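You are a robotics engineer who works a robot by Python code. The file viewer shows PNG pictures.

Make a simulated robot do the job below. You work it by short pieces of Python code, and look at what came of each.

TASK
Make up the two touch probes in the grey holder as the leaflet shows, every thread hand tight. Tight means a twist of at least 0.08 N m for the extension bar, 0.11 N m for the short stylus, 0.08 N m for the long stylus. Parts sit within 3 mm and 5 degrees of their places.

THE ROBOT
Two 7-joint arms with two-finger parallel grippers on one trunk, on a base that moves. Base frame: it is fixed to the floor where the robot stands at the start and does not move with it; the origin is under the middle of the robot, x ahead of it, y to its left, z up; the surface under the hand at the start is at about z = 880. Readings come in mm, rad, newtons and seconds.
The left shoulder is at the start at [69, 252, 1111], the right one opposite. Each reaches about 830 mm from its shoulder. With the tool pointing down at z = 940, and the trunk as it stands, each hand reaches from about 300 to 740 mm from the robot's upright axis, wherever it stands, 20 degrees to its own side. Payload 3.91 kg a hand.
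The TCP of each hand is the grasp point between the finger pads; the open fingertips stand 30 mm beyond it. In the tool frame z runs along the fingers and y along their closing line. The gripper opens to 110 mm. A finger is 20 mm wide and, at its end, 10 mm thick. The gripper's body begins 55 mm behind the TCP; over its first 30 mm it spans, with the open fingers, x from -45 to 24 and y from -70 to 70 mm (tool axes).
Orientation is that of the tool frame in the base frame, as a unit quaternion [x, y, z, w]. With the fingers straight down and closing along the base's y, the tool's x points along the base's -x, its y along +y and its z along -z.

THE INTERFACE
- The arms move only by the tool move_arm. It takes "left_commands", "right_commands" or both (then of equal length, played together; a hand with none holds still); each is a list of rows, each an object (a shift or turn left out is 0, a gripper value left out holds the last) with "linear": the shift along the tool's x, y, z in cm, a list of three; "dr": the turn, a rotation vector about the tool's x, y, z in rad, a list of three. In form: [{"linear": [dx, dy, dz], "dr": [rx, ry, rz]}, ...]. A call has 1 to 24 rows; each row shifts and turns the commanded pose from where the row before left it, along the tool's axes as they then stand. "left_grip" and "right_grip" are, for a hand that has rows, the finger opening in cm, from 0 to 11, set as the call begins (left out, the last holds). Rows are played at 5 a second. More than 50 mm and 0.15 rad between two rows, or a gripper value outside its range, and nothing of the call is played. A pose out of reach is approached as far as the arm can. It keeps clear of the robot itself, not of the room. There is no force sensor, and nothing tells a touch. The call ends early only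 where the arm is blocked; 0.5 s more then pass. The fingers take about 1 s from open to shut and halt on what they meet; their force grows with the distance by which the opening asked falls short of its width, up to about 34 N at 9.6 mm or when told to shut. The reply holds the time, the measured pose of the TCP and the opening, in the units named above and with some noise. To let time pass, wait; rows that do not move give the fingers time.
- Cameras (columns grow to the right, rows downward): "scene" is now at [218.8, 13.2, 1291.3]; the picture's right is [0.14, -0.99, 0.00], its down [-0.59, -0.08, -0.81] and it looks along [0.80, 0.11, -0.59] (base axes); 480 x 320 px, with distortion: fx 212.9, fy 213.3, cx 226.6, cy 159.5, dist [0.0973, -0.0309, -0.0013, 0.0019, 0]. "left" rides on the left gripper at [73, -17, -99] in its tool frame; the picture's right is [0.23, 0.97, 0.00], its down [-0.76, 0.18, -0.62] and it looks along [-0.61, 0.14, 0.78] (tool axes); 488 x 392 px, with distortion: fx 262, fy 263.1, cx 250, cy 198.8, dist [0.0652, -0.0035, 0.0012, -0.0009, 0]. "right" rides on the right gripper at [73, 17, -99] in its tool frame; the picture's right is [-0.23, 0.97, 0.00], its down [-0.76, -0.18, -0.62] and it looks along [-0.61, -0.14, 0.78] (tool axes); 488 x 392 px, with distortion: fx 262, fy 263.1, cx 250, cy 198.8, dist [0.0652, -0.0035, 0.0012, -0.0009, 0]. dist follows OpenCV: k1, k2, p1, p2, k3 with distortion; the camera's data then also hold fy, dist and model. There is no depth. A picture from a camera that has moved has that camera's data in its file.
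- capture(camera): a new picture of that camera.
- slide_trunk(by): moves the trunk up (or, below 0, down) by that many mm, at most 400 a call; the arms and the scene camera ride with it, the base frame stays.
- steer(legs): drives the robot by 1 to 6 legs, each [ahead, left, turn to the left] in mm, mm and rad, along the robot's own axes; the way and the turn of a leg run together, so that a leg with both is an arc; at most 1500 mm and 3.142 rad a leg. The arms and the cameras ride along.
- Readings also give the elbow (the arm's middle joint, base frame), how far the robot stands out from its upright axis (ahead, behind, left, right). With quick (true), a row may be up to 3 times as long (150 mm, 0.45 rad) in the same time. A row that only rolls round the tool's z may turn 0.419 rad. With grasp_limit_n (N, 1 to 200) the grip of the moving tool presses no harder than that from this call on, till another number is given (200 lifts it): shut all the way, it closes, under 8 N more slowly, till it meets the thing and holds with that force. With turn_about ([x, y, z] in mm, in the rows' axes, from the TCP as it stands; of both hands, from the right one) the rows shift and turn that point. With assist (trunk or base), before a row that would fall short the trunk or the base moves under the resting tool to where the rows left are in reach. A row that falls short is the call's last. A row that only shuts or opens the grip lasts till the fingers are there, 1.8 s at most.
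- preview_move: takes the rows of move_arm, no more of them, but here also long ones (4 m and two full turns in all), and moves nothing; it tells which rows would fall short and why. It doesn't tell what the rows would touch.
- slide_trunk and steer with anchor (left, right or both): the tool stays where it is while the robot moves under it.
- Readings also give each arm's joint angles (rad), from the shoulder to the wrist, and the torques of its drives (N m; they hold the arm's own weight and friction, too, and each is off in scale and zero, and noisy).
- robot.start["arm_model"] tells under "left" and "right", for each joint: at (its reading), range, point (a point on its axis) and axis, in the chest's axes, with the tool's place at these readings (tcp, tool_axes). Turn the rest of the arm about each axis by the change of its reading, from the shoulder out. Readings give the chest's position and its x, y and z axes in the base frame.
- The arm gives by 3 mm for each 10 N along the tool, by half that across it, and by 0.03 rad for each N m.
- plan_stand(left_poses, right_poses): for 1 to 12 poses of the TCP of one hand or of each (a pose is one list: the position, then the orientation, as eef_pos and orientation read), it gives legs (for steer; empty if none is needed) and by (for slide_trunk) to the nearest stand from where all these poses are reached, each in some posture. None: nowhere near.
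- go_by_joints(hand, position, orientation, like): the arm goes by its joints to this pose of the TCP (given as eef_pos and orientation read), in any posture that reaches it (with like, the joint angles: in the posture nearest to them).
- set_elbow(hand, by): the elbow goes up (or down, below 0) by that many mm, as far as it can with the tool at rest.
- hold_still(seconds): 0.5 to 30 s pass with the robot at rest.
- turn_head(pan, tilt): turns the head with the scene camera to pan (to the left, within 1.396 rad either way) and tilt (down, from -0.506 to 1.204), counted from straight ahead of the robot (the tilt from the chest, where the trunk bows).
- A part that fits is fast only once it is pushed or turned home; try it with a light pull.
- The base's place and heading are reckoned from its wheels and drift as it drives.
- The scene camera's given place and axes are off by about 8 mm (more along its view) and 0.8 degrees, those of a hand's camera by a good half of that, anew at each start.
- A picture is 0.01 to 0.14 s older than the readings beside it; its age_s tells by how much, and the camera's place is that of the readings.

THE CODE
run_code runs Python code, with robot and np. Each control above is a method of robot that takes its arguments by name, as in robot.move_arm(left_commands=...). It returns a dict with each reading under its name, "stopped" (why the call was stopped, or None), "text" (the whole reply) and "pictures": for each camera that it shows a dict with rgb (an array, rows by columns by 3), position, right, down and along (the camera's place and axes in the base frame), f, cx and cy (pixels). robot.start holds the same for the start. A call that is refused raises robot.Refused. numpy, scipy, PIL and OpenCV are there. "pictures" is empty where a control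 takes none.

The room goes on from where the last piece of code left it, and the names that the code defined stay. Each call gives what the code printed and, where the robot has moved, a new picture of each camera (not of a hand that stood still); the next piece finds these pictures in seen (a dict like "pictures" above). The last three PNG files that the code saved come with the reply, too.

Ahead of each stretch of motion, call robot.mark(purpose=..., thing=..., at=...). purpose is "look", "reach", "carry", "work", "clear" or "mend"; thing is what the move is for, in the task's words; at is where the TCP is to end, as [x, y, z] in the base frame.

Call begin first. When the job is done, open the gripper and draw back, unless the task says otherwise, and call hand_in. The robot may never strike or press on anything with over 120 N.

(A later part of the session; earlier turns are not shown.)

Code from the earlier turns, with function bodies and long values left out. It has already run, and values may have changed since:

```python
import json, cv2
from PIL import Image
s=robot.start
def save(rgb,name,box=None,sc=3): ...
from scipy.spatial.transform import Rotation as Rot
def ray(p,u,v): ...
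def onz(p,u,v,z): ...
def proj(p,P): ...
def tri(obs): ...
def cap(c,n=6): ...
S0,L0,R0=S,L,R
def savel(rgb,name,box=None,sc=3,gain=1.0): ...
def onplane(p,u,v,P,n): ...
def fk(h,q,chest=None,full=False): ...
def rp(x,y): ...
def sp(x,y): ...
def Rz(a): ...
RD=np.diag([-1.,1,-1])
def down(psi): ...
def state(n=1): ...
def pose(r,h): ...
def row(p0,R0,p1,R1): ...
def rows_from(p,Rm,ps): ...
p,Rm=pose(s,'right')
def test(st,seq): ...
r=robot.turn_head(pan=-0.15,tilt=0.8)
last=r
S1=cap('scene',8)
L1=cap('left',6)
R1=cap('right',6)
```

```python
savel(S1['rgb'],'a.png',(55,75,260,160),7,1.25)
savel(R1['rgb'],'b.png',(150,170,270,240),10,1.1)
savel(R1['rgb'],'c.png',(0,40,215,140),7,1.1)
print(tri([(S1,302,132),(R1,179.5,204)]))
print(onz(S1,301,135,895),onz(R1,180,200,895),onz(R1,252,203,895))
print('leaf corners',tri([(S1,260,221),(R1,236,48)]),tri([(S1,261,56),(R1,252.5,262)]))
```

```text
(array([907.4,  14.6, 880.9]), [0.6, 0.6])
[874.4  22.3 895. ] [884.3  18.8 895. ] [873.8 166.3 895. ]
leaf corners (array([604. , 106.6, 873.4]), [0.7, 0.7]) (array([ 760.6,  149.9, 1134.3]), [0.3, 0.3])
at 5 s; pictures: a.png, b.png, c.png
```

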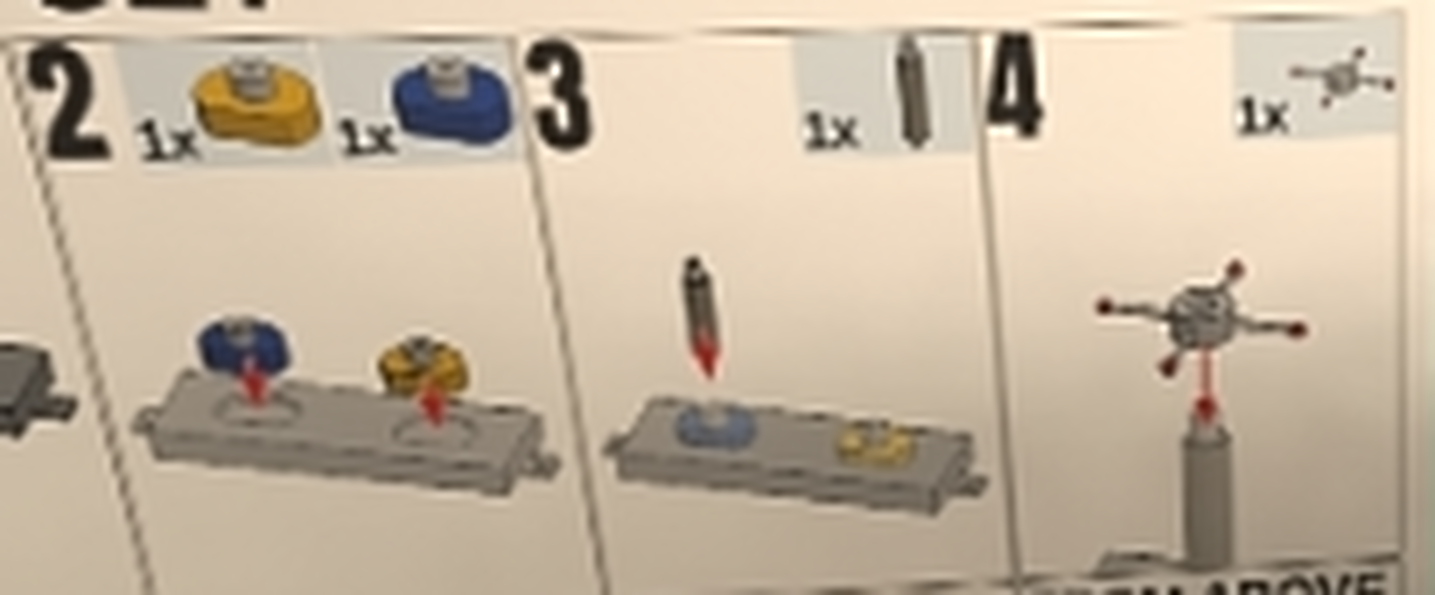

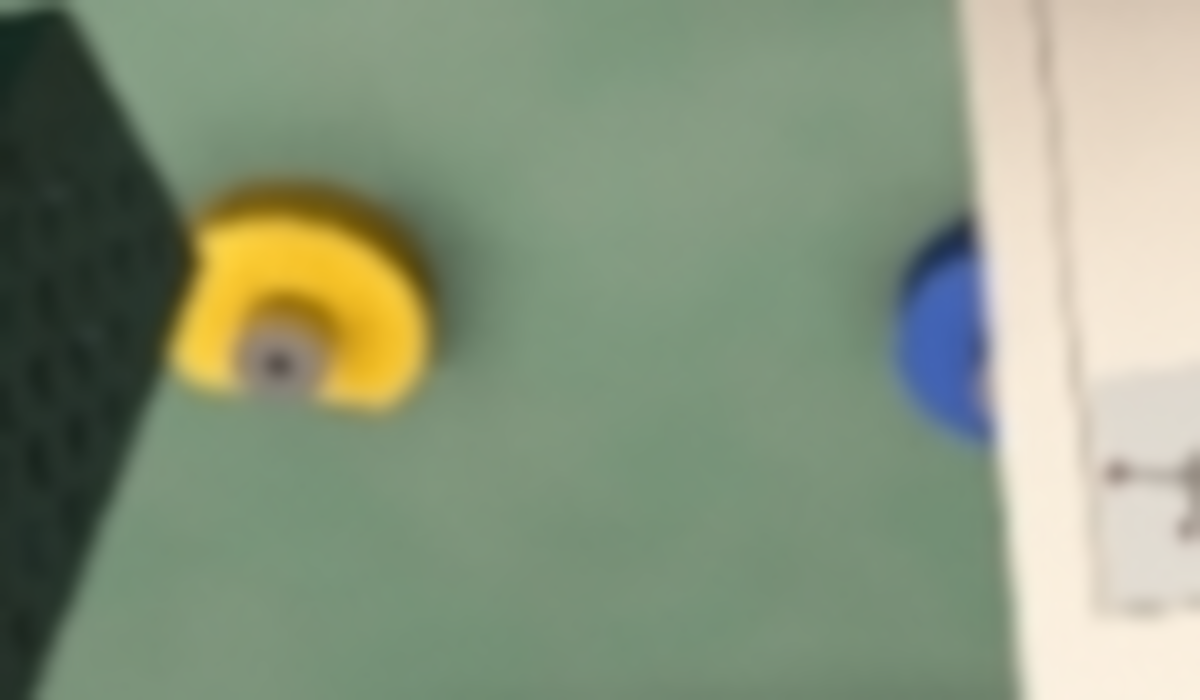

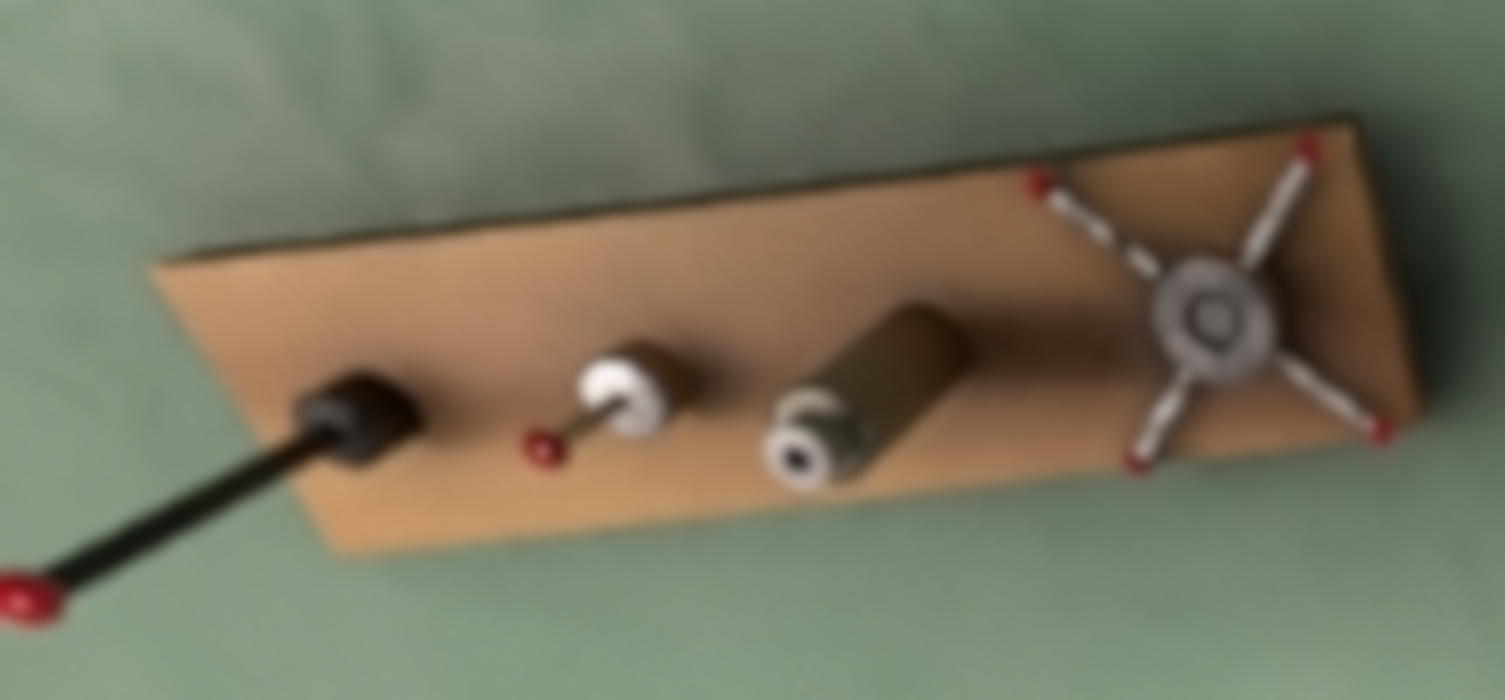

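```python
a=onz(R1,168.5,208.5,895);b=onz(R1,188.5,211,895);print(a,b,np.degrees(np.arctan2(*(b-a)[[1,0]])))
print('purple',onz(L1,440,245,880),onz(L1,488,205,880),'tableleft',onz(L1,427,0,880),onz(L1,285,235,880))
from scipy.spatial.transform import Slerp
def frame(z,x):
    z=np.array(z,float);z/=np.linalg.norm(z);x=np.array(x,float);x-=z*(x@z);x/=np.linalg.norm(x);return np.stack([x,np.cross(z,x),z],1)
from scipy.interpolate import PchipInterpolator
def ease(n,k=0.25):
    t=np.linspace(0,1,n*20+1);v=np.minimum(1,np.minimum(t,1-t)/k*0.8+0.2);c=np.r_[0,np.cumsum((v[1:]+v[:-1])/2)];c/=c[-1];return c[::20][1:]
def curve(pts):
    pts=np.array(pts,float);d=np.r_[0,np.cumsum(np.linalg.norm(np.diff(pts,axis=0),axis=1)+1e-6)];return PchipInterpolator(d/d[-1],pts)
pr,Rr=pose(last,'right');pl,Rl=pose(last,'left')
for dang,tilt,dist,z in [(-1.07,0.17,200,1000),(-1.07,0.35,200,1010),(-1.3,0.35,200,1010),(-0.9,0.35,200,1010)]:
    d=np.array([np.cos(dang),np.sin(dang),0]);
    for nm,xx in (('up',[0,0,1.]),('front',np.cross(d,[0,0,1.]))):
        Rt=frame(d*np.cos(tilt)+np.array([0,0,-np.sin(tilt)]),xx);pt=np.array([465,278,z])-dist*d
        print(dang,tilt,nm,pt,np.linalg.norm(Rot.from_matrix(Rl.T@Rt).as_rotvec()).round(2),robot.preview_move(left_commands=[row(pl,Rl,pt,Rt)])['text'][:260])
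c=curve([pr,[700,30,1195],[800,0,1130],[880,20,1020]])
u=ease(24,0.1);ps=[(c(t),down(0.358+t*(-2.9-0.358))) for t in u]
print(robot.preview_move(right_commands=rows_from(pr,Rr,ps[:-2]+[ps[-1],([880,20,925],down(-2.9))]))['text'])
```

```text
[910.3  -5.8 895. ] [912.3  35.4 895. ] 87.28463293308718
purple [539.8 997.5 880. ] [416.2 962.4 880. ] tableleft [282.  557.4 880. ] [717.9 677.8 880. ]
-1.07 0.17 up [ 369.   453.4 1000. ] 2.09 every row is in reach
-1.07 0.17 front [ 369.   453.4 1000. ] 1.41 every row is in reach
-1.07 0.35 up [ 369.   453.4 1010. ] 2.01 every row is in reach
-1.07 0.35 front [ 369.   453.4 1010. ] 1.23 every row is in reach
-1.3 0.35 up [ 411.5  470.7 1010. ] 1.84 every row is in reach
-1.3 0.35 front [ 411.5  470.7 1010. ] 1.22 every row is in reach
-0.9 0.35 up [ 340.7  434.7 1010. ] 2.13 every row is in reach
-0.9 0.35 front [ 340.7  434.7 1010. ] 1.25 every row is in reach
every row is in reach
at 5 s; pictures: scene
```

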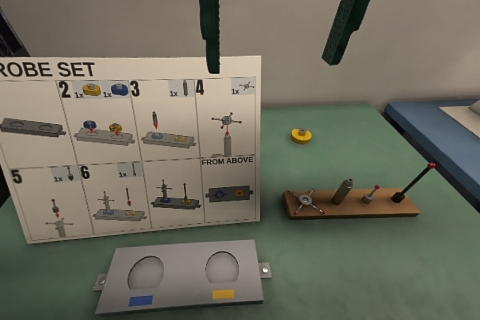

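```python
CMD={'right':pose(last,'right'),'left':pose(last,'left')}
PSI={'right':0.358}
LOG=[];PICS={'R0':R0,'R1':R1,'L1':L1,'S1':S1}
def brief(r,hands=('right',)):
    o=f"t={r['t']} stopped={r['stopped']}"
    for h in hands:
        p,Rm=pose(r,h);e=p-CMD[h][0];er=Rot.from_matrix(Rm@CMD[h][1].T).as_rotvec()
        o+=f"\n {h} p={p} err={e} rerr(mrad)={er*1000} gap={r[h+'_finger_gap']} q={r[h+'_joint angles']} tau={r[h+'_joint torques']} elbow={r[h+'_elbow']}"
    o+=f"\n chest={r['chest position']}"
    extra=[l for l in r['text'].split('\n') if not l.startswith(('t:','left_','right_','trunk travel','robot x','stands out','chest','head pan'))]
    print(o,extra)
def play(right=None,left=None,rg=None,lg=None,quiet=False,**kw):
    global last
    n=max(len(right or []),len(left or []))
    a={}
    for h,ps,g in(('right',right,rg),('left',left,lg)):
        if ps:
            ps=list(ps)+[ps[-1]]*(n-len(ps));a[h+'_commands']=rows_from(*CMD[h],ps)
            if g is not None:a[h+'_grip']=g/10
    r=robot.move_arm(**a,**kw);last=r;LOG.append(r)
    for h,ps in(('right',right),('left',left)):
        if ps: CMD[h]=(np.array(ps[-1][0],float),ps[-1][1])
    if not quiet or r['stopped']: brief(r,[h for h,ps in(('right',right),('left',left)) if ps])
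    return r
def prev(right=None,left=None):
    n=max(len(right or []),len(left or []));a={}
    for h,ps in(('right',right),('left',left)):
        if ps: ps=list(ps)+[ps[-1]]*(n-len(ps));a[h+'_commands']=rows_from(*CMD[h],ps)
    return robot.preview_move(**a)['text']
def steps(ps,h='right'):
    rs=rows_from(*CMD[h],ps);return round(max(np.linalg.norm(x['linear']) for x in rs)*10,1),round(max(np.linalg.norm(x['dr']) for x in rs),3)
c=curve([pr,[700,30,1195],[800,0,1135],[880,18,1070]])
u=ease(24,0.08);ps=[(c(t),down(0.358+t*(-2.9-0.358))) for t in u]
d=np.array([np.cos(-1.1),np.sin(-1.1),0]);Rt=frame(d*np.cos(.3)+np.array([0,0,-np.sin(.3)]),[0,0,1.]);pt=np.array([465,278,1000])-205*d
sl=Slerp([0,1],Rot.from_matrix([Rl,Rt]));ul=ease(22,0.2)
pls=[(pl+(pt-pl)*t,sl(t).as_matrix()) for t in ul]
print(steps(ps),steps(pls,'left'),prev(ps,pls))
```

```text
(np.float64(17.7), np.float64(0.145)) (np.float64(12.6), np.float64(0.109)) every row is in reach
at 5 s; pictures: scene
```

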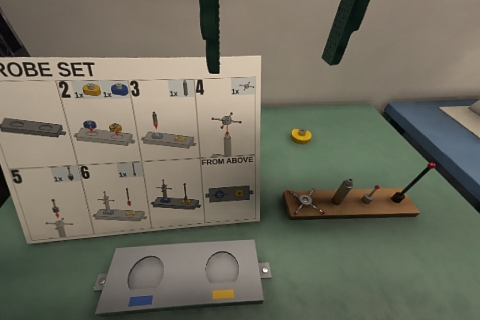

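```python
robot.mark(purpose="reach",thing="yellow probe disc",at=[880,18,1070])
r=play(ps,pls,rg=60);PSI['right']=-2.9
PICS['R2']=cap('right',6);PICS['L2']=cap('left',6);PICS['S2']=cap('scene',4)
savel(PICS['R2']['rgb'],'a.png',(0,0,488,280),3);savel(PICS['L2']['rgb'],'b.png',(0,0,488,280),3)
```

```text
t=9.9 stopped=None
 right p=[ 880.5   17.7 1068.1] err=[ 0.5 -0.3 -1.9] rerr(mrad)=[2.  0.2 0.9] gap=60.5 q=[2.499, 0.508, -1.95, 0.977, -1.176, 1.644, 0.529] tau=[20.34, -0.75, 5.39, -2.49, 0.14, -0.06, -0.16] elbow=[646.0, -176.8, 1224.9]
 left p=[ 371.7  461.3 1000.1] err=[-0.3  0.6  0.1] rerr(mrad)=[3.  2.6 3.1] gap=110.1 q=[2.082, 1.829, -1.759, 2.257, 2.752, -1.005, 1.595] tau=[2.18, 0.06, 8.48, 2.34, 0.76, -0.08, 0.12] elbow=[-15.5, 615.7, 1103.0]
 chest=[225.3, 85.1, 1118.2] ["left joints allow a turn about the tool's z of: [4.887, -1.396]", "right joints allow a turn about the tool's z of: [2.618, -3.491]"]
at 10 s; pictures: scene, right, left, a.png, b.png
```

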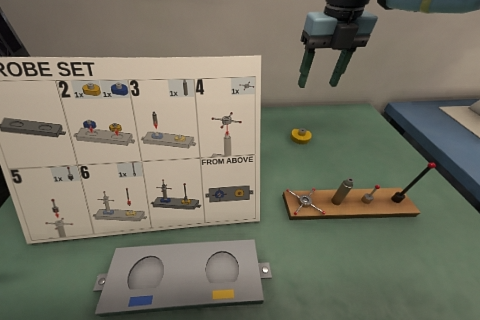

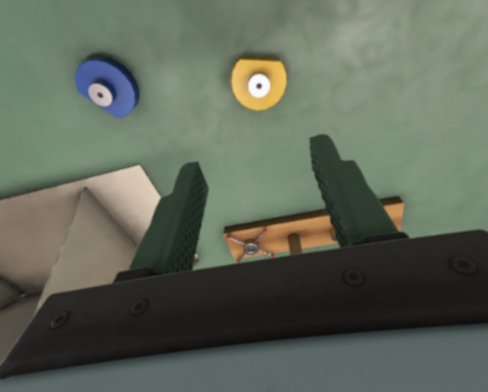

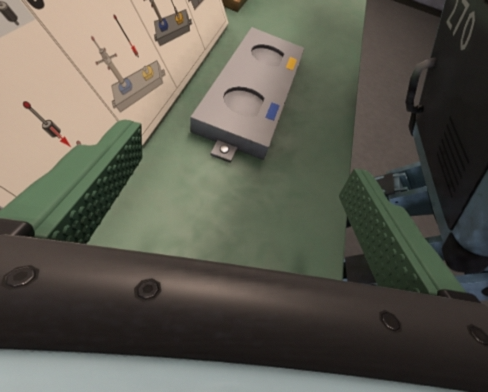

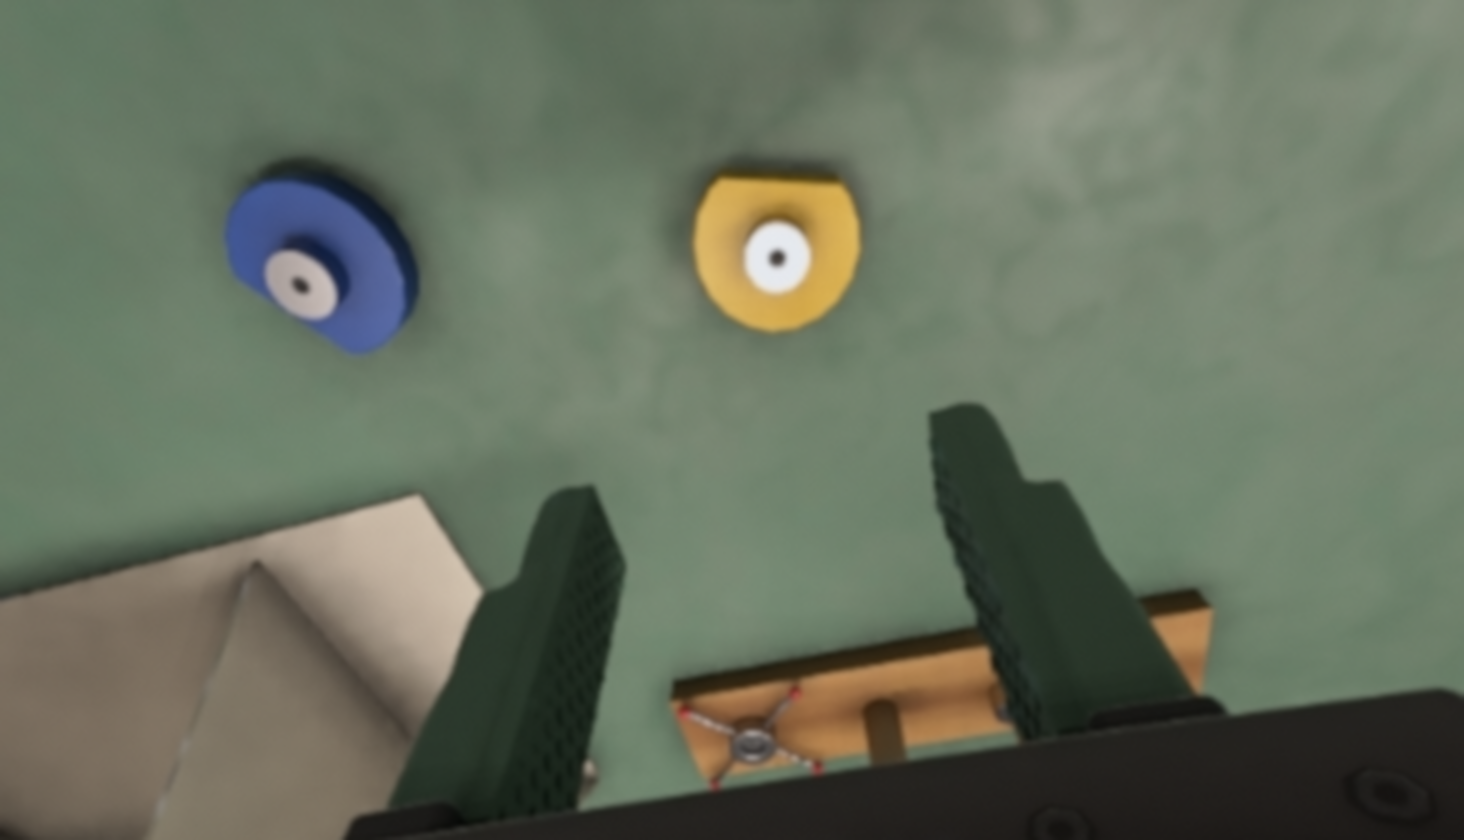

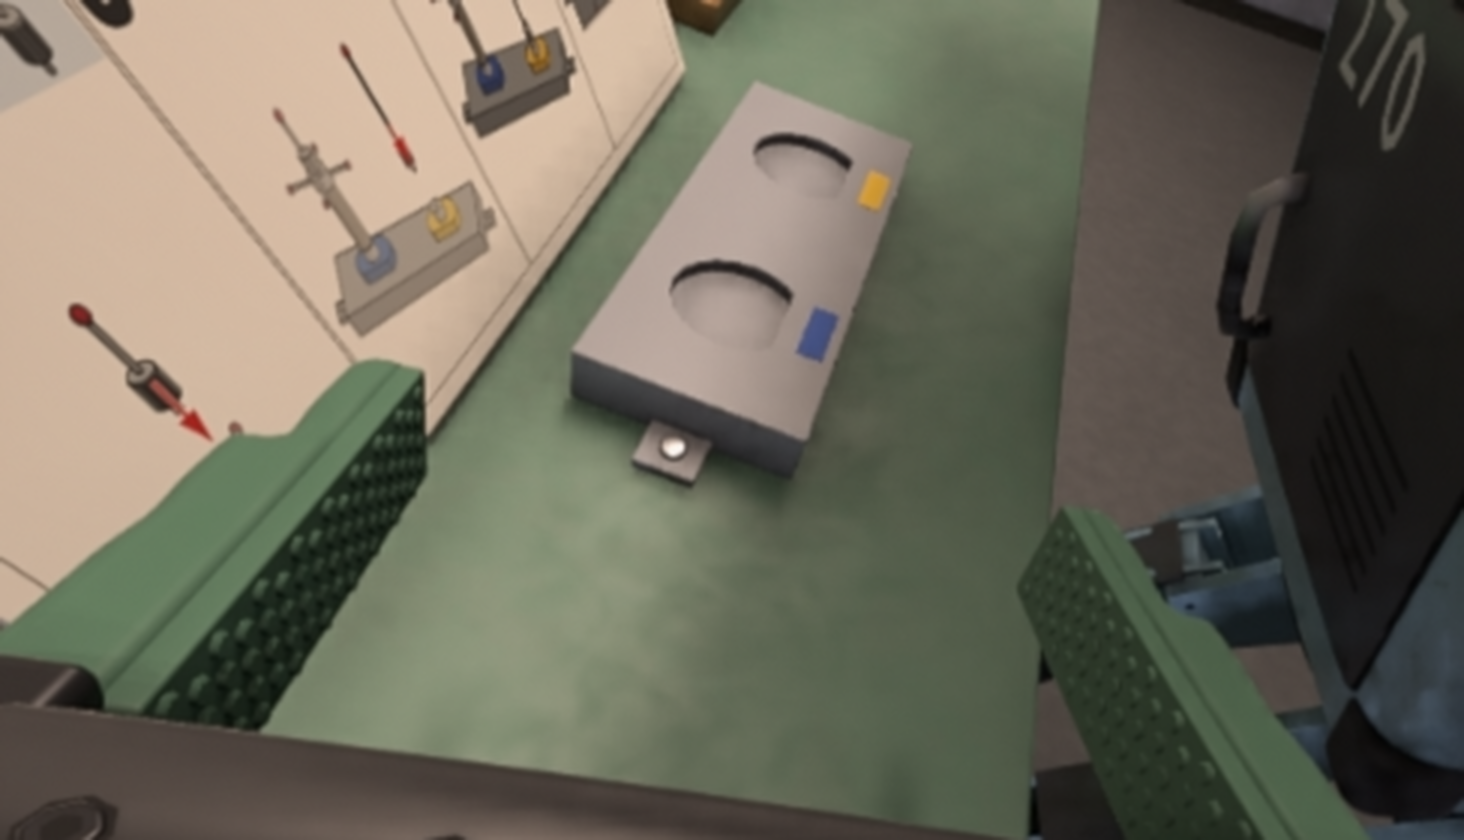

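```python
def camR(p): 
    M=np.stack([p['right'],p['down'],p['along']],1);U,_,V=np.linalg.svd(M);return U@V
# nominal mounts from replies
def mount(h):
    Rs=[];ts=[]
    for r in [s]+LOG:
        if h in r['pictures']:
            p=r['pictures'][h];P,Rm=pose(r,h);Rs.append(Rm.T@camR(p));ts.append(Rm.T@(p['position']-P))
    return np.array(ts),Rot.from_matrix(Rs)
for h in('right','left'):
    t,Rr_=mount(h);print(h,t,Rr_.as_rotvec()*1000)
MT={h:(mount(h)[0].mean(0),mount(h)[1].mean().as_matrix()) for h in('right','left')}
def toolpose(p,h):
    Rt=camR(p)@MT[h][1].T;return np.array(p['position'])-Rt@MT[h][0],Rt
def zoom(p,name,box,sc=8,gain=1.0,marks=None,lines=None,grid=10,gamma=1.0):
    a=(np.clip(np.asarray(p['rgb'],float)*gain,0,255)/255)**gamma*255
    x0,y0,x1,y1=box
    Mx=np.array([[sc,0,-(x0)*sc],[0,sc,-(y0)*sc]],float)
    im=cv2.warpAffine(a.astype(np.float32),Mx,(int((x1-x0)*sc),int((y1-y0)*sc)),flags=cv2.INTER_CUBIC)
    im=np.clip(im,0,255).astype(np.uint8).copy()
    if grid:
        for x in range(int(np.ceil(x0/grid))*grid,x1,grid):
            X=int((x-x0)*sc);cv2.line(im,(X,0),(X,8),(255,255,0),1);cv2.putText(im,str(x),(X-10,20),0,0.4,(255,255,0),1)
        for y in range(int(np.ceil(y0/grid))*grid,y1,grid):
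            Y=int((y-y0)*sc);cv2.line(im,(0,Y),(8,Y),(255,255,0),1);cv2.putText(im,str(y),(10,Y+4),0,0.4,(255,255,0),1)
    f=lambda uv:(np.round((np.array(uv,float).reshape(-1,2)-[x0,y0])*sc*16)).astype(np.int32)
    if marks is not None:
        for X,Y in f(marks)//16: cv2.drawMarker(im,(int(X),int(Y)),(255,0,255),cv2.MARKER_CROSS,9,1)
    for ln in lines or []:
        cv2.polylines(im,[f(ln)],False,(0,255,255),1,cv2.LINE_AA,4)
    if name: Image.fromarray(im).save(name)
    return im
def fingerpts(g): return np.array([[x,sy*(g/2+t),30] for sy in(-1,1) for x,t in((10,0),(-10,0),(10,10))],float)
for k,g,nm in(('R1',110.1,'a.png'),('R2',60.5,'b.png')):
    p=PICS[k];P,Rt=toolpose(p,'right');uv=proj(p,fingerpts(g)@Rt.T+P);print(k,P,uv)
    ims=[zoom(p,None,(int(c[0])-30,int(c[1])-20,int(c[0])+30,int(c[1])+45),11,marks=uv,gamma=0.6) for c in(uv[0],uv[3])]
    print([(int(c[0])-30,int(c[1])-20) for c in(uv[0],uv[3])])
    Image.fromarray(np.hstack(ims)).save(nm)
zoom(PICS['R2'],'c.png',(210,185,410,275),7)
```

```text
right [[ 73.5  18.5 -99.3]] [[-479.7 -601.9 1726.2]]
left [[ 73.6 -17.2 -99. ]] [[-567.6 -450.8 1287.9]]
R1 [ 605.8  126.2 1216.5] [[148.8 165.2]
 [164.2 192.7]
 [132.4 168.7]
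 [348.3 121.9]
 [348.1 156.1]
 [369.2 117.1]]
[(118, 145), (318, 101)]
R2 [ 880.3   19.5 1069.3] [[190.4 156.5]
 [202.7 185.1]
 [173.5 160.1]
 [299.  133. ]
 [303.  165.2]
 [318.5 128.6]]
[(160, 136), (269, 112)]
at 10 s; pictures: a.png, b.png, c.png
```

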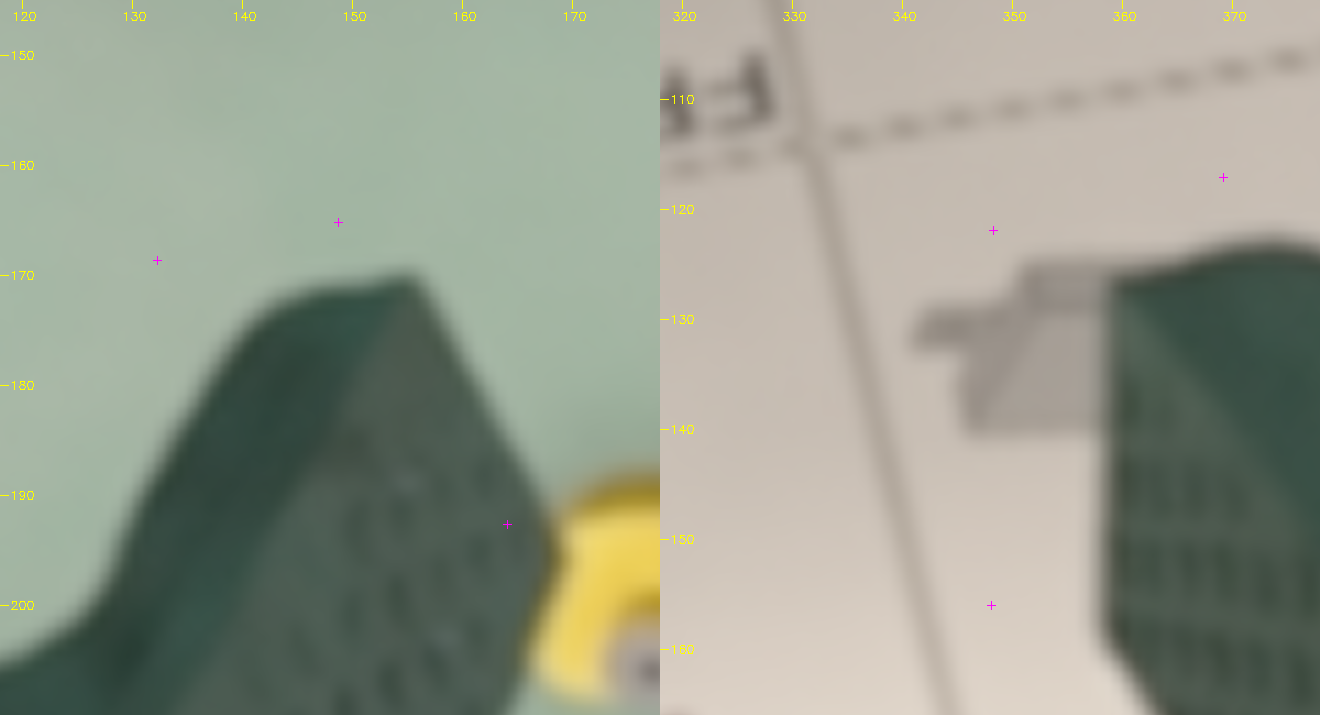

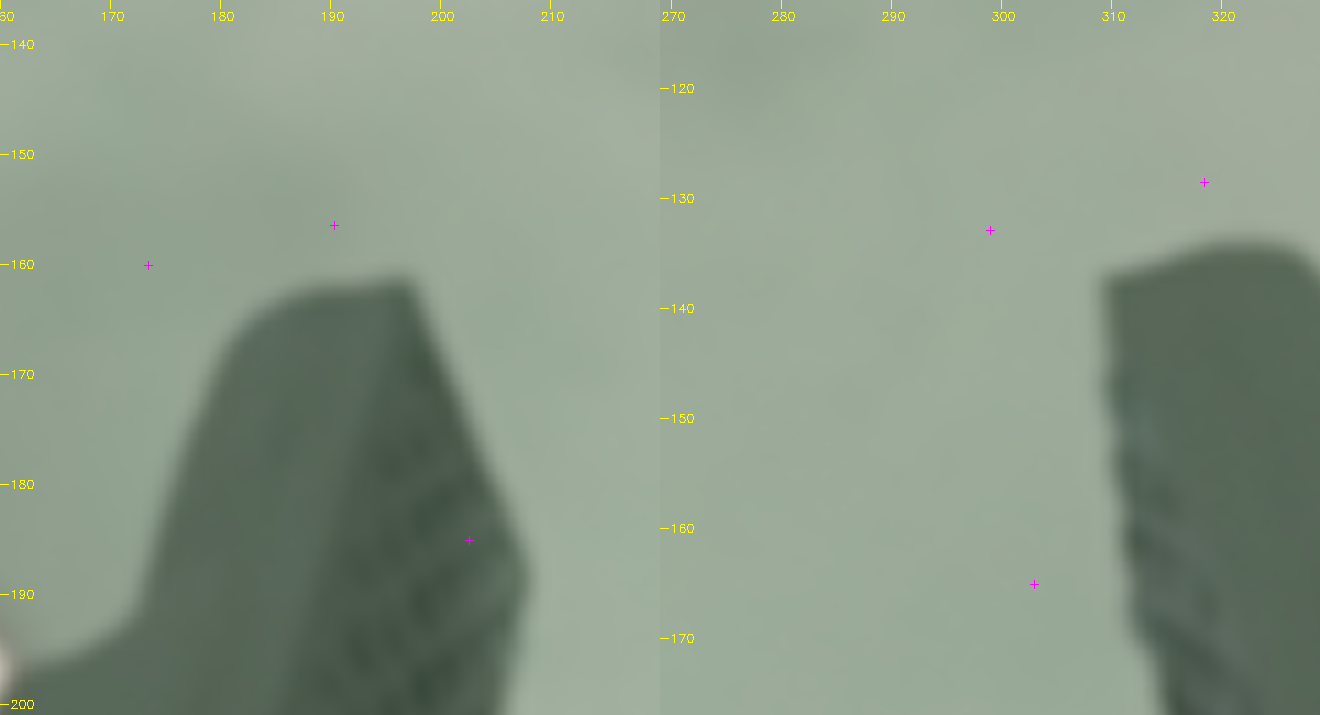

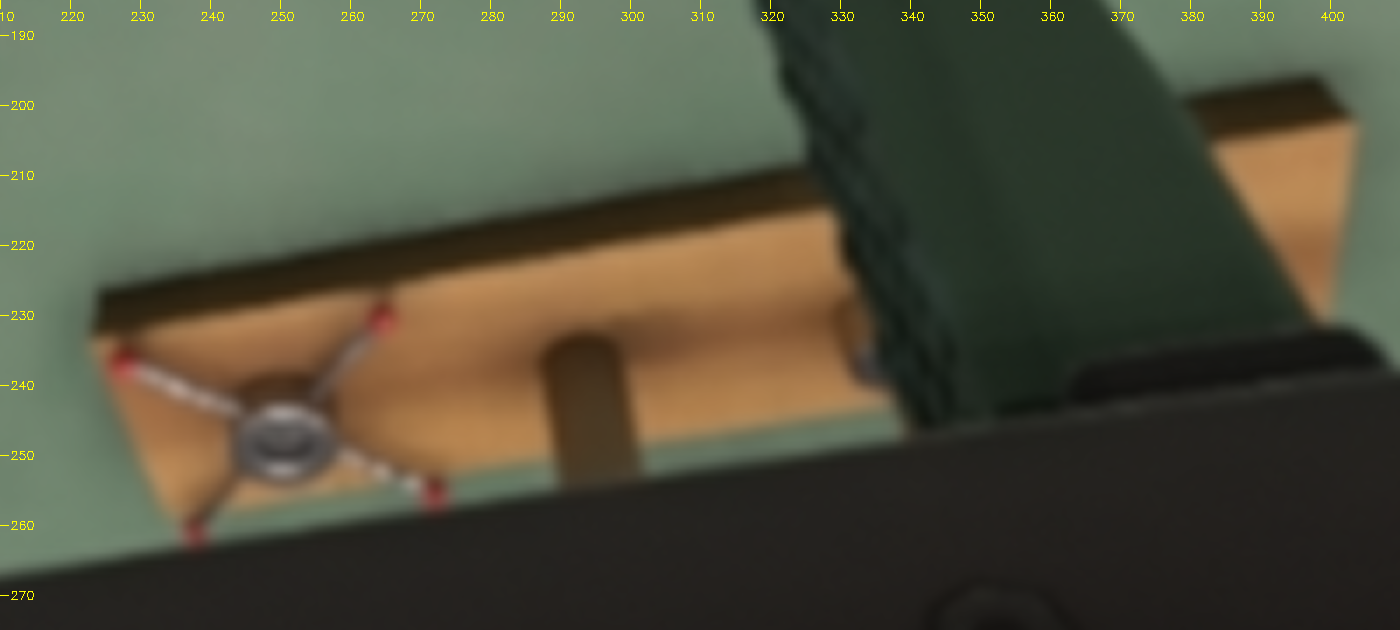

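```python
np.set_printoptions(precision=2,suppress=True,linewidth=150)
print(LOG[0].keys(),LOG[0]['pictures'].keys())
for i in range(3):
    p=robot.capture(camera='right')['pictures']['right'];print(p['position'],p['right']*1000,p['along']*1000,p['age_s'])
print(seen['right']['position'])
prs=[(s,R0),({'right_eef_pos':[604.6,127.6,1216.3],'right_orientation':[-0.177,0.984,0,0]},R1),(LOG[0],PICS['R2'])]
for r,p in prs:
    P,Rm=pose(r,'right');print(Rm.T@(p['position']-P),Rot.from_matrix(Rm.T@camR(p)).as_rotvec()*1000)
prs=[(s,L0),({'left_eef_pos':[451.3,400.5,1210.5],'left_orientation':[-0.179,0.984,0,0]},L1),(LOG[0],PICS['L2'])]
for r,p in prs:
    P,Rm=pose(r,'left');print(Rm.T@(p['position']-P),Rot.from_matrix(Rm.T@camR(p)).as_rotvec()*1000)
r=LOG[0];print(fk('right',r['right_joint angles'],(r['chest position'],r['chest axes']))[0],r['right_eef_pos'])
print(r['text'])
```

```text
dict_keys(['stopped', 'text', 't', 'left_eef_pos', 'left_orientation', 'left_finger_gap', 'left_joint angles', 'left_joint torques', 'left_elbow', 'right_eef_pos', 'right_orientation', 'right_finger_gap', 'right_joint angles', 'right_joint torques', 'right_elbow', "left joints allow a turn about the tool's z of", "right joints allow a turn about the tool's z of", 'trunk travel left (down, up)', 'robot x, y, heading', 'stands out', 'chest position', 'chest axes', 'head pan, tilt', 'pictures']) dict_keys([])
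[ 956.1   18.7 1168.6] [  13.  -999.9   -3.7] [-623.    -5.2 -782.2] 0.029
[ 956.1   18.7 1168.6] [  13.  -999.9   -3.7] [-623.    -5.2 -782.2] 0.029
[ 956.1   18.7 1168.6] [  13.  -999.9   -3.7] [-623.    -5.2 -782.2] 0.029
[ 956.1   18.7 1168.6]
[ 73.5  18.5 -99.3] [-479.7  -601.92 1726.23]
[ 72.93  16.77 -99.5 ] [-479.72 -602.37 1724.35]
[  73.65   16.98 -100.52] [-476.4  -603.54 1723.38]
[ 73.63 -17.15 -99.  ] [-567.61 -450.81 1287.94]
[ 73.31 -17.08 -99.5 ] [-567.51 -449.93 1287.54]
[ 75.21 -15.93 -98.12] [-569.9  -449.1  1287.93]
[ 880.6    18.32 1067.15] [880.5, 17.7, 1068.1]
t: 9.9
left_eef_pos: [371.7, 461.3, 1000.1]
left_orientation: [0.688, -0.42, 0.505, 0.309]
left_finger_gap: 110.1
left_joint angles: [2.082, 1.829, -1.759, 2.257, 2.752, -1.005, 1.595]
left_joint torques: [2.18, 0.06, 8.48, 2.34, 0.76, -0.08, 0.12]
left_elbow: [-15.5, 615.7, 1103.0]
right_eef_pos: [880.5, 17.7, 1068.1]
right_orientation: [0.993, 0.121, 0.0, -0.001]
right_finger_gap: 60.5
right_joint angles: [2.499, 0.508, -1.95, 0.977, -1.176, 1.644, 0.529]
right_joint torques: [20.34, -0.75, 5.39, -2.49, 0.14, -0.06, -0.16]
right_elbow: [646.0, -176.8, 1224.9]
left joints allow a turn about the tool's z of: [4.887, -1.396]
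right joints allow a turn about the tool's z of: [2.618, -3.491]
trunk travel left (down, up): [-375.0, 139.0]
robot x, y, heading: [178.8, 68.5, 0.358]
stands out: [740.0, 300.0, 647.0, 465.0]
chest position: [225.3, 85.1, 1118.2]
chest axes: [[0.8194, 0.3061, -0.4847], [-0.35, 0.9368, 0.0], [0.454, 0.1696, 0.8747]]
head pan, tilt: [-0.152, 0.801]
at 10 s; pictures: none, as the robot has not moved
```

```python
from scipy.optimize import least_squares
a_=np.radians(13.2);t_=np.radians(38.55)
def nom(sg):
    a=sg*a_;rt=np.array([-np.sin(a),np.cos(a),0]);al=np.array([-np.sin(t_)*np.cos(a),-np.sin(t_)*np.sin(a),np.cos(t_)])
    return np.array([75*np.cos(a),75*np.sin(a),-99.4]),np.stack([rt,np.cross(al,rt),al],1)
MT={'right':nom(1),'left':nom(-1)}
CAMOF=lambda k:{'R':'right','L':'left','S':'scene'}[k[0]]
DEL={c:np.zeros(6) for c in('right','left','scene')}
def corr(p,c,D=None):
    D=DEL[c] if D is None else D
    Rc=camR(p);q=dict(p);q['position']=np.array(p['position'])+Rc@D[:3];Rn=Rc@Rot.from_rotvec(D[3:]/1000).as_matrix()
    q['right'],q['down'],q['along']=Rn.T;return q
def C(k): return corr(PICS[k],CAMOF(k))
def fproj(p,P):
    P=np.atleast_2d(P)-p['position'];z=P@p['along'];x=P@p['right']/z;y=P@p['down']/z;k1,k2,p1,p2,_=p['dist'];r2=x*x+y*y;g=1+k1*r2+k2*r2*r2
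    return np.stack([p['f']*(x*g+2*p1*x*y+p2*(r2+2*x*x))+p['cx'],p['fy']*(y*g+p1*(r2+2*y*y)+2*p2*x*y)+p['cy']],1)
def cen(k,u,v,kind,rad=4):
    a=np.asarray(PICS[k]['rgb'],float)
    for it in range(3):
        x0,y0=int(round(u)),int(round(v));ys,xs=np.mgrid[max(0,y0-rad-1):min(a.shape[0],y0+rad+2),max(0,x0-rad-1):min(a.shape[1],x0+rad+2)];w=a[ys,xs]
        m={'red':lambda:(w[...,0]-w[...,1])/(w[...,0]+w[...,1]+20),'dark':lambda:-w.mean(2),'bright':lambda:w.mean(2),'yellow':lambda:w[...,0]-w[...,2],'blue':lambda:w[...,2]-w[...,0]}[kind]()
        ins=(xs-u)**2+(ys-v)**2<=rad*rad;ring=ins&((xs-u)**2+(ys-v)**2>=(rad-1.2)**2)
        bg=np.percentile(m[ring],75);top=m[ins].max();ww=np.clip((m-bg)/(top-bg+1e-9)-0.25,0,0.5)*ins
        u,v=(ww*xs).sum()/ww.sum(),(ww*ys).sum()/ww.sum()
    return np.array([u,v])
OBS={};FOBS=[];PTS={}
def ob(n,k,u,v,kind=None,rad=4,sg=None):
    uv=cen(k,u,v,kind,rad) if kind else np.array([u,v],float)
    OBS[(n,k)]=(uv,sg or (0.3 if kind else 0.5));return uv
FING=np.array([10,0,30.]);PERT={}
def ba(verbose=True,sp=0.3,sr=0.7):
    global FING
    names=sorted({n for n,k in OBS if sum(1 for m,_ in OBS if m==n)>1});keys=sorted({k for n,k in OBS if n in names})
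    X0=[PTS[n] if n in PTS else tri([(C(k),*OBS[(m,k)][0]) for m,k in OBS if m==n])[0] for n in names]
    cs=['right','left','scene'];x0=np.r_[np.concatenate([DEL[c] for c in cs]),FING,np.ravel(X0),np.zeros(6*len(keys))]
    items=[(n,k) for n,k in OBS if n in names];nP=len(names)*3
    byk={k:[(names.index(n),OBS[(n,kk)]) for n,kk in items if kk==k] for k in keys}
    def res(x,det=False):
        D={c:x[6*i:6*i+6] for i,c in enumerate(cs)};F=x[18:21];X=x[21:21+nP].reshape(-1,3);E=x[21+nP:].reshape(-1,6);o=[];dd=[]
        for j,k in enumerate(keys):
            q=corr(PICS[k],CAMOF(k),D[CAMOF(k)]+E[j]);idx=[i for i,_ in byk[k]];uv=np.array([b[0] for _,b in byk[k]]);sg=np.array([b[1] for _,b in byk[k]])
            e=fproj(q,X[idx])-uv;o.append((e/sg[:,None]).ravel());dd+=[(names[i],k,ee) for i,ee in zip(idx,e)]
        for k,g,sx,sy,u,v in FOBS:
            h=CAMOF(k);P,Rt=toolpose(PICS[k],h);e=fproj(corr(PICS[k],h,D[h]),Rt@np.array([sx*F[0],sy*(g/2+F[1]),F[2]])+P)[0]-[u,v];o.append(e/0.6);dd.append((f'f{sx}{sy}',k,e))
        for c in cs: o.append(D[c]/([4,4,5,8,8,8] if c!='scene' else [7,7,10,14,14,14]))
        o.append((F-[10,0,30])/[1,.7,.7]);o.append((E/[sp,sp,sp,sr,sr,sr]).ravel())
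        return dd if det else np.concatenate(o)
    so=least_squares(res,x0,loss='soft_l1',f_scale=2.0);x=so.x
    sd=np.sqrt(np.diag(np.linalg.inv(so.jac.T@so.jac)))
    for i,c in enumerate(cs): DEL[c]=x[6*i:6*i+6]
    FING=x[18:21]
    for i,n in enumerate(names): PTS[n]=x[21+3*i:24+3*i]
    for j,k in enumerate(keys): PERT[k]=x[21+nP+6*j:27+nP+6*j]
    if verbose:
        for i,c in enumerate(cs): print(c,DEL[c],'+-',sd[6*i:6*i+6])
        print('fing',FING,'cost',round(so.cost,1),'n',len(so.fun)-len(x))
        for i,n in enumerate(names): print(' ',n,PTS[n],'+-',sd[21+3*i:24+3*i])
        print('bad:',[(n,k,e.round(1).tolist()) for n,k,e in res(x,True) if np.linalg.norm(e)>0.9])
        print('pert',{k:v.round(1).tolist() for k,v in PERT.items()})
FOBS+=[('R1',110.1,1,-1,155.6,169.7),('R1',110.1,-1,-1,168.8,195.5),('R1',110.1,1,1,358.6,126.0),('R1',110.1,-1,1,358.0,158.5),('R2',60.5,1,-1,197.5,160.8),('R2',60.5,-1,-1,208.3,188.3),('R2',60.5,1,1,308.8,136.7)]
# star balls: s1 far-left, s2 far-right, s3 near-right, s4 near-left
for n,a,b,c in[('s1',(197,101.1),(227.6,236.5),(287.6,190)),('s2',(161.9,105.6),(264.6,230.4),(313.3,188.6)),('s3',(148.1,65.7),(272.1,255.6),(323,212.3)),('s4',(186.4,60.7),(237.8,261.3),(295,212.7))]:
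    print(n,ob(n,'R1',*a,'red'),ob(n,'R2',*b,'red'),ob(n,'S1',*c,'red',3))
print(ob('Yh','R1',177.6,206,'dark',3),ob('Yh','R2',258.7,85.6,'dark',5),ob('Yh','S1',302.3,129.7,None))
ob('rackBL','R2',223,233.3);ob('rackBL','R1',202.5,99.5,sg=.8)
ob('rackBR','R2',403.8,202.2);ob('rackBR','R1',47.3,118.8);ob('rackBR','S1',403.5,188.3,sg=.8)
print(ob('longtip','R1',2.8,125.3,'red',7,1.0),ob('longtip','S1',431.3,165,'red',6),ob('shorttip','R1',77.3,103.7,'red',5),ob('shorttip','S1',377,186.7,'red',4),ob('barh','R1',113.2,104.8,'dark',3),ob('barh','S1',349.6,179.6))
ba()
zoom(PICS['L2'],'a.png',(180,10,320,170),8,gamma=0.8);zoom(PICS['S1'],'b.png',(85,230,280,320),7,gamma=0.8)
ims=[zoom(PICS['L2'],None,b,11,gamma=0.6) for b in((110,110,160,170),(325,155,375,215))];Image.fromarray(np.hstack(ims)).save('c.png')
```

```text
s1 [197.1  100.72] [227.66 236.48] [287.37 190.74]
s2 [161.23 105.41] [264.5  230.49] [314.1  191.15]
s3 [147.81  65.7 ] [272.08 255.56] [323.12 212.42]
s4 [186.55  60.7 ] [237.79 260.94] [294.83 213.19]
[177.35 206.05] [258.62  85.61] [302.3 129.7]
[  3.47 124.9 ] [431.4  165.04] [ 77.27 103.58] [376.93 187.  ] [113.47 105.25] [349.6 179.6]
right [-2.97 -2.21  0.99  3.68  0.68  2.21] +- [0.34 0.91 1.32 5.44 1.82 2.39]
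left [ 0. -0. -0.  0. -0.  0.] +- [4. 4. 5. 8. 8. 8.]
scene [ 4.36 -0.66 -2.34  0.86  0.62  0.54] +- [3.18 3.7  2.96 7.9  7.   6.25]
fing [ 9.47  0.44 29.96] cost 15.8 n 36
  Yh [886.16  13.3  905.76] +- [0.56 0.47 3.15]
  barh [671.56 -44.31 965.43] +- [1.53 1.81 4.19]
  longtip [ 701.05 -159.78  998.8 ] +- [3.2  4.11 4.89]
  rackBL [673.78  59.16 891.21] +- [1.26 0.78 2.99]
  rackBR [ 737.97 -183.09  892.83] +- [0.9  1.59 2.74]
  s1 [674.44  51.77 898.21] +- [0.87 0.54 2.72]
  s2 [688.03  -2.63 898.76] +- [0.88 0.72 2.69]
  s3 [635.07 -15.71 900.14] +- [0.93 0.87 2.8 ]
  s4 [621.23  37.87 900.04] +- [0.99 0.69 2.87]
  shorttip [ 686.29 -102.64  940.74] +- [1.56 2.18 4.06]
bad: [('s2', 'S1', [-0.3, -1.1]), ('Yh', 'S1', [0.9, 0.5]), ('rackBR', 'S1', [-1.5, -0.3])]
pert {'R1': [-0.0, -0.0, 0.0, 0.1, -0.0, 0.1], 'R2': [-0.0, 0.0, -0.0, -0.0, 0.0, -0.0], 'S1': [0.0, -0.0, -0.0, 0.0, 0.0, 0.0]}
at 10 s; pictures: a.png, b.png, c.png
```

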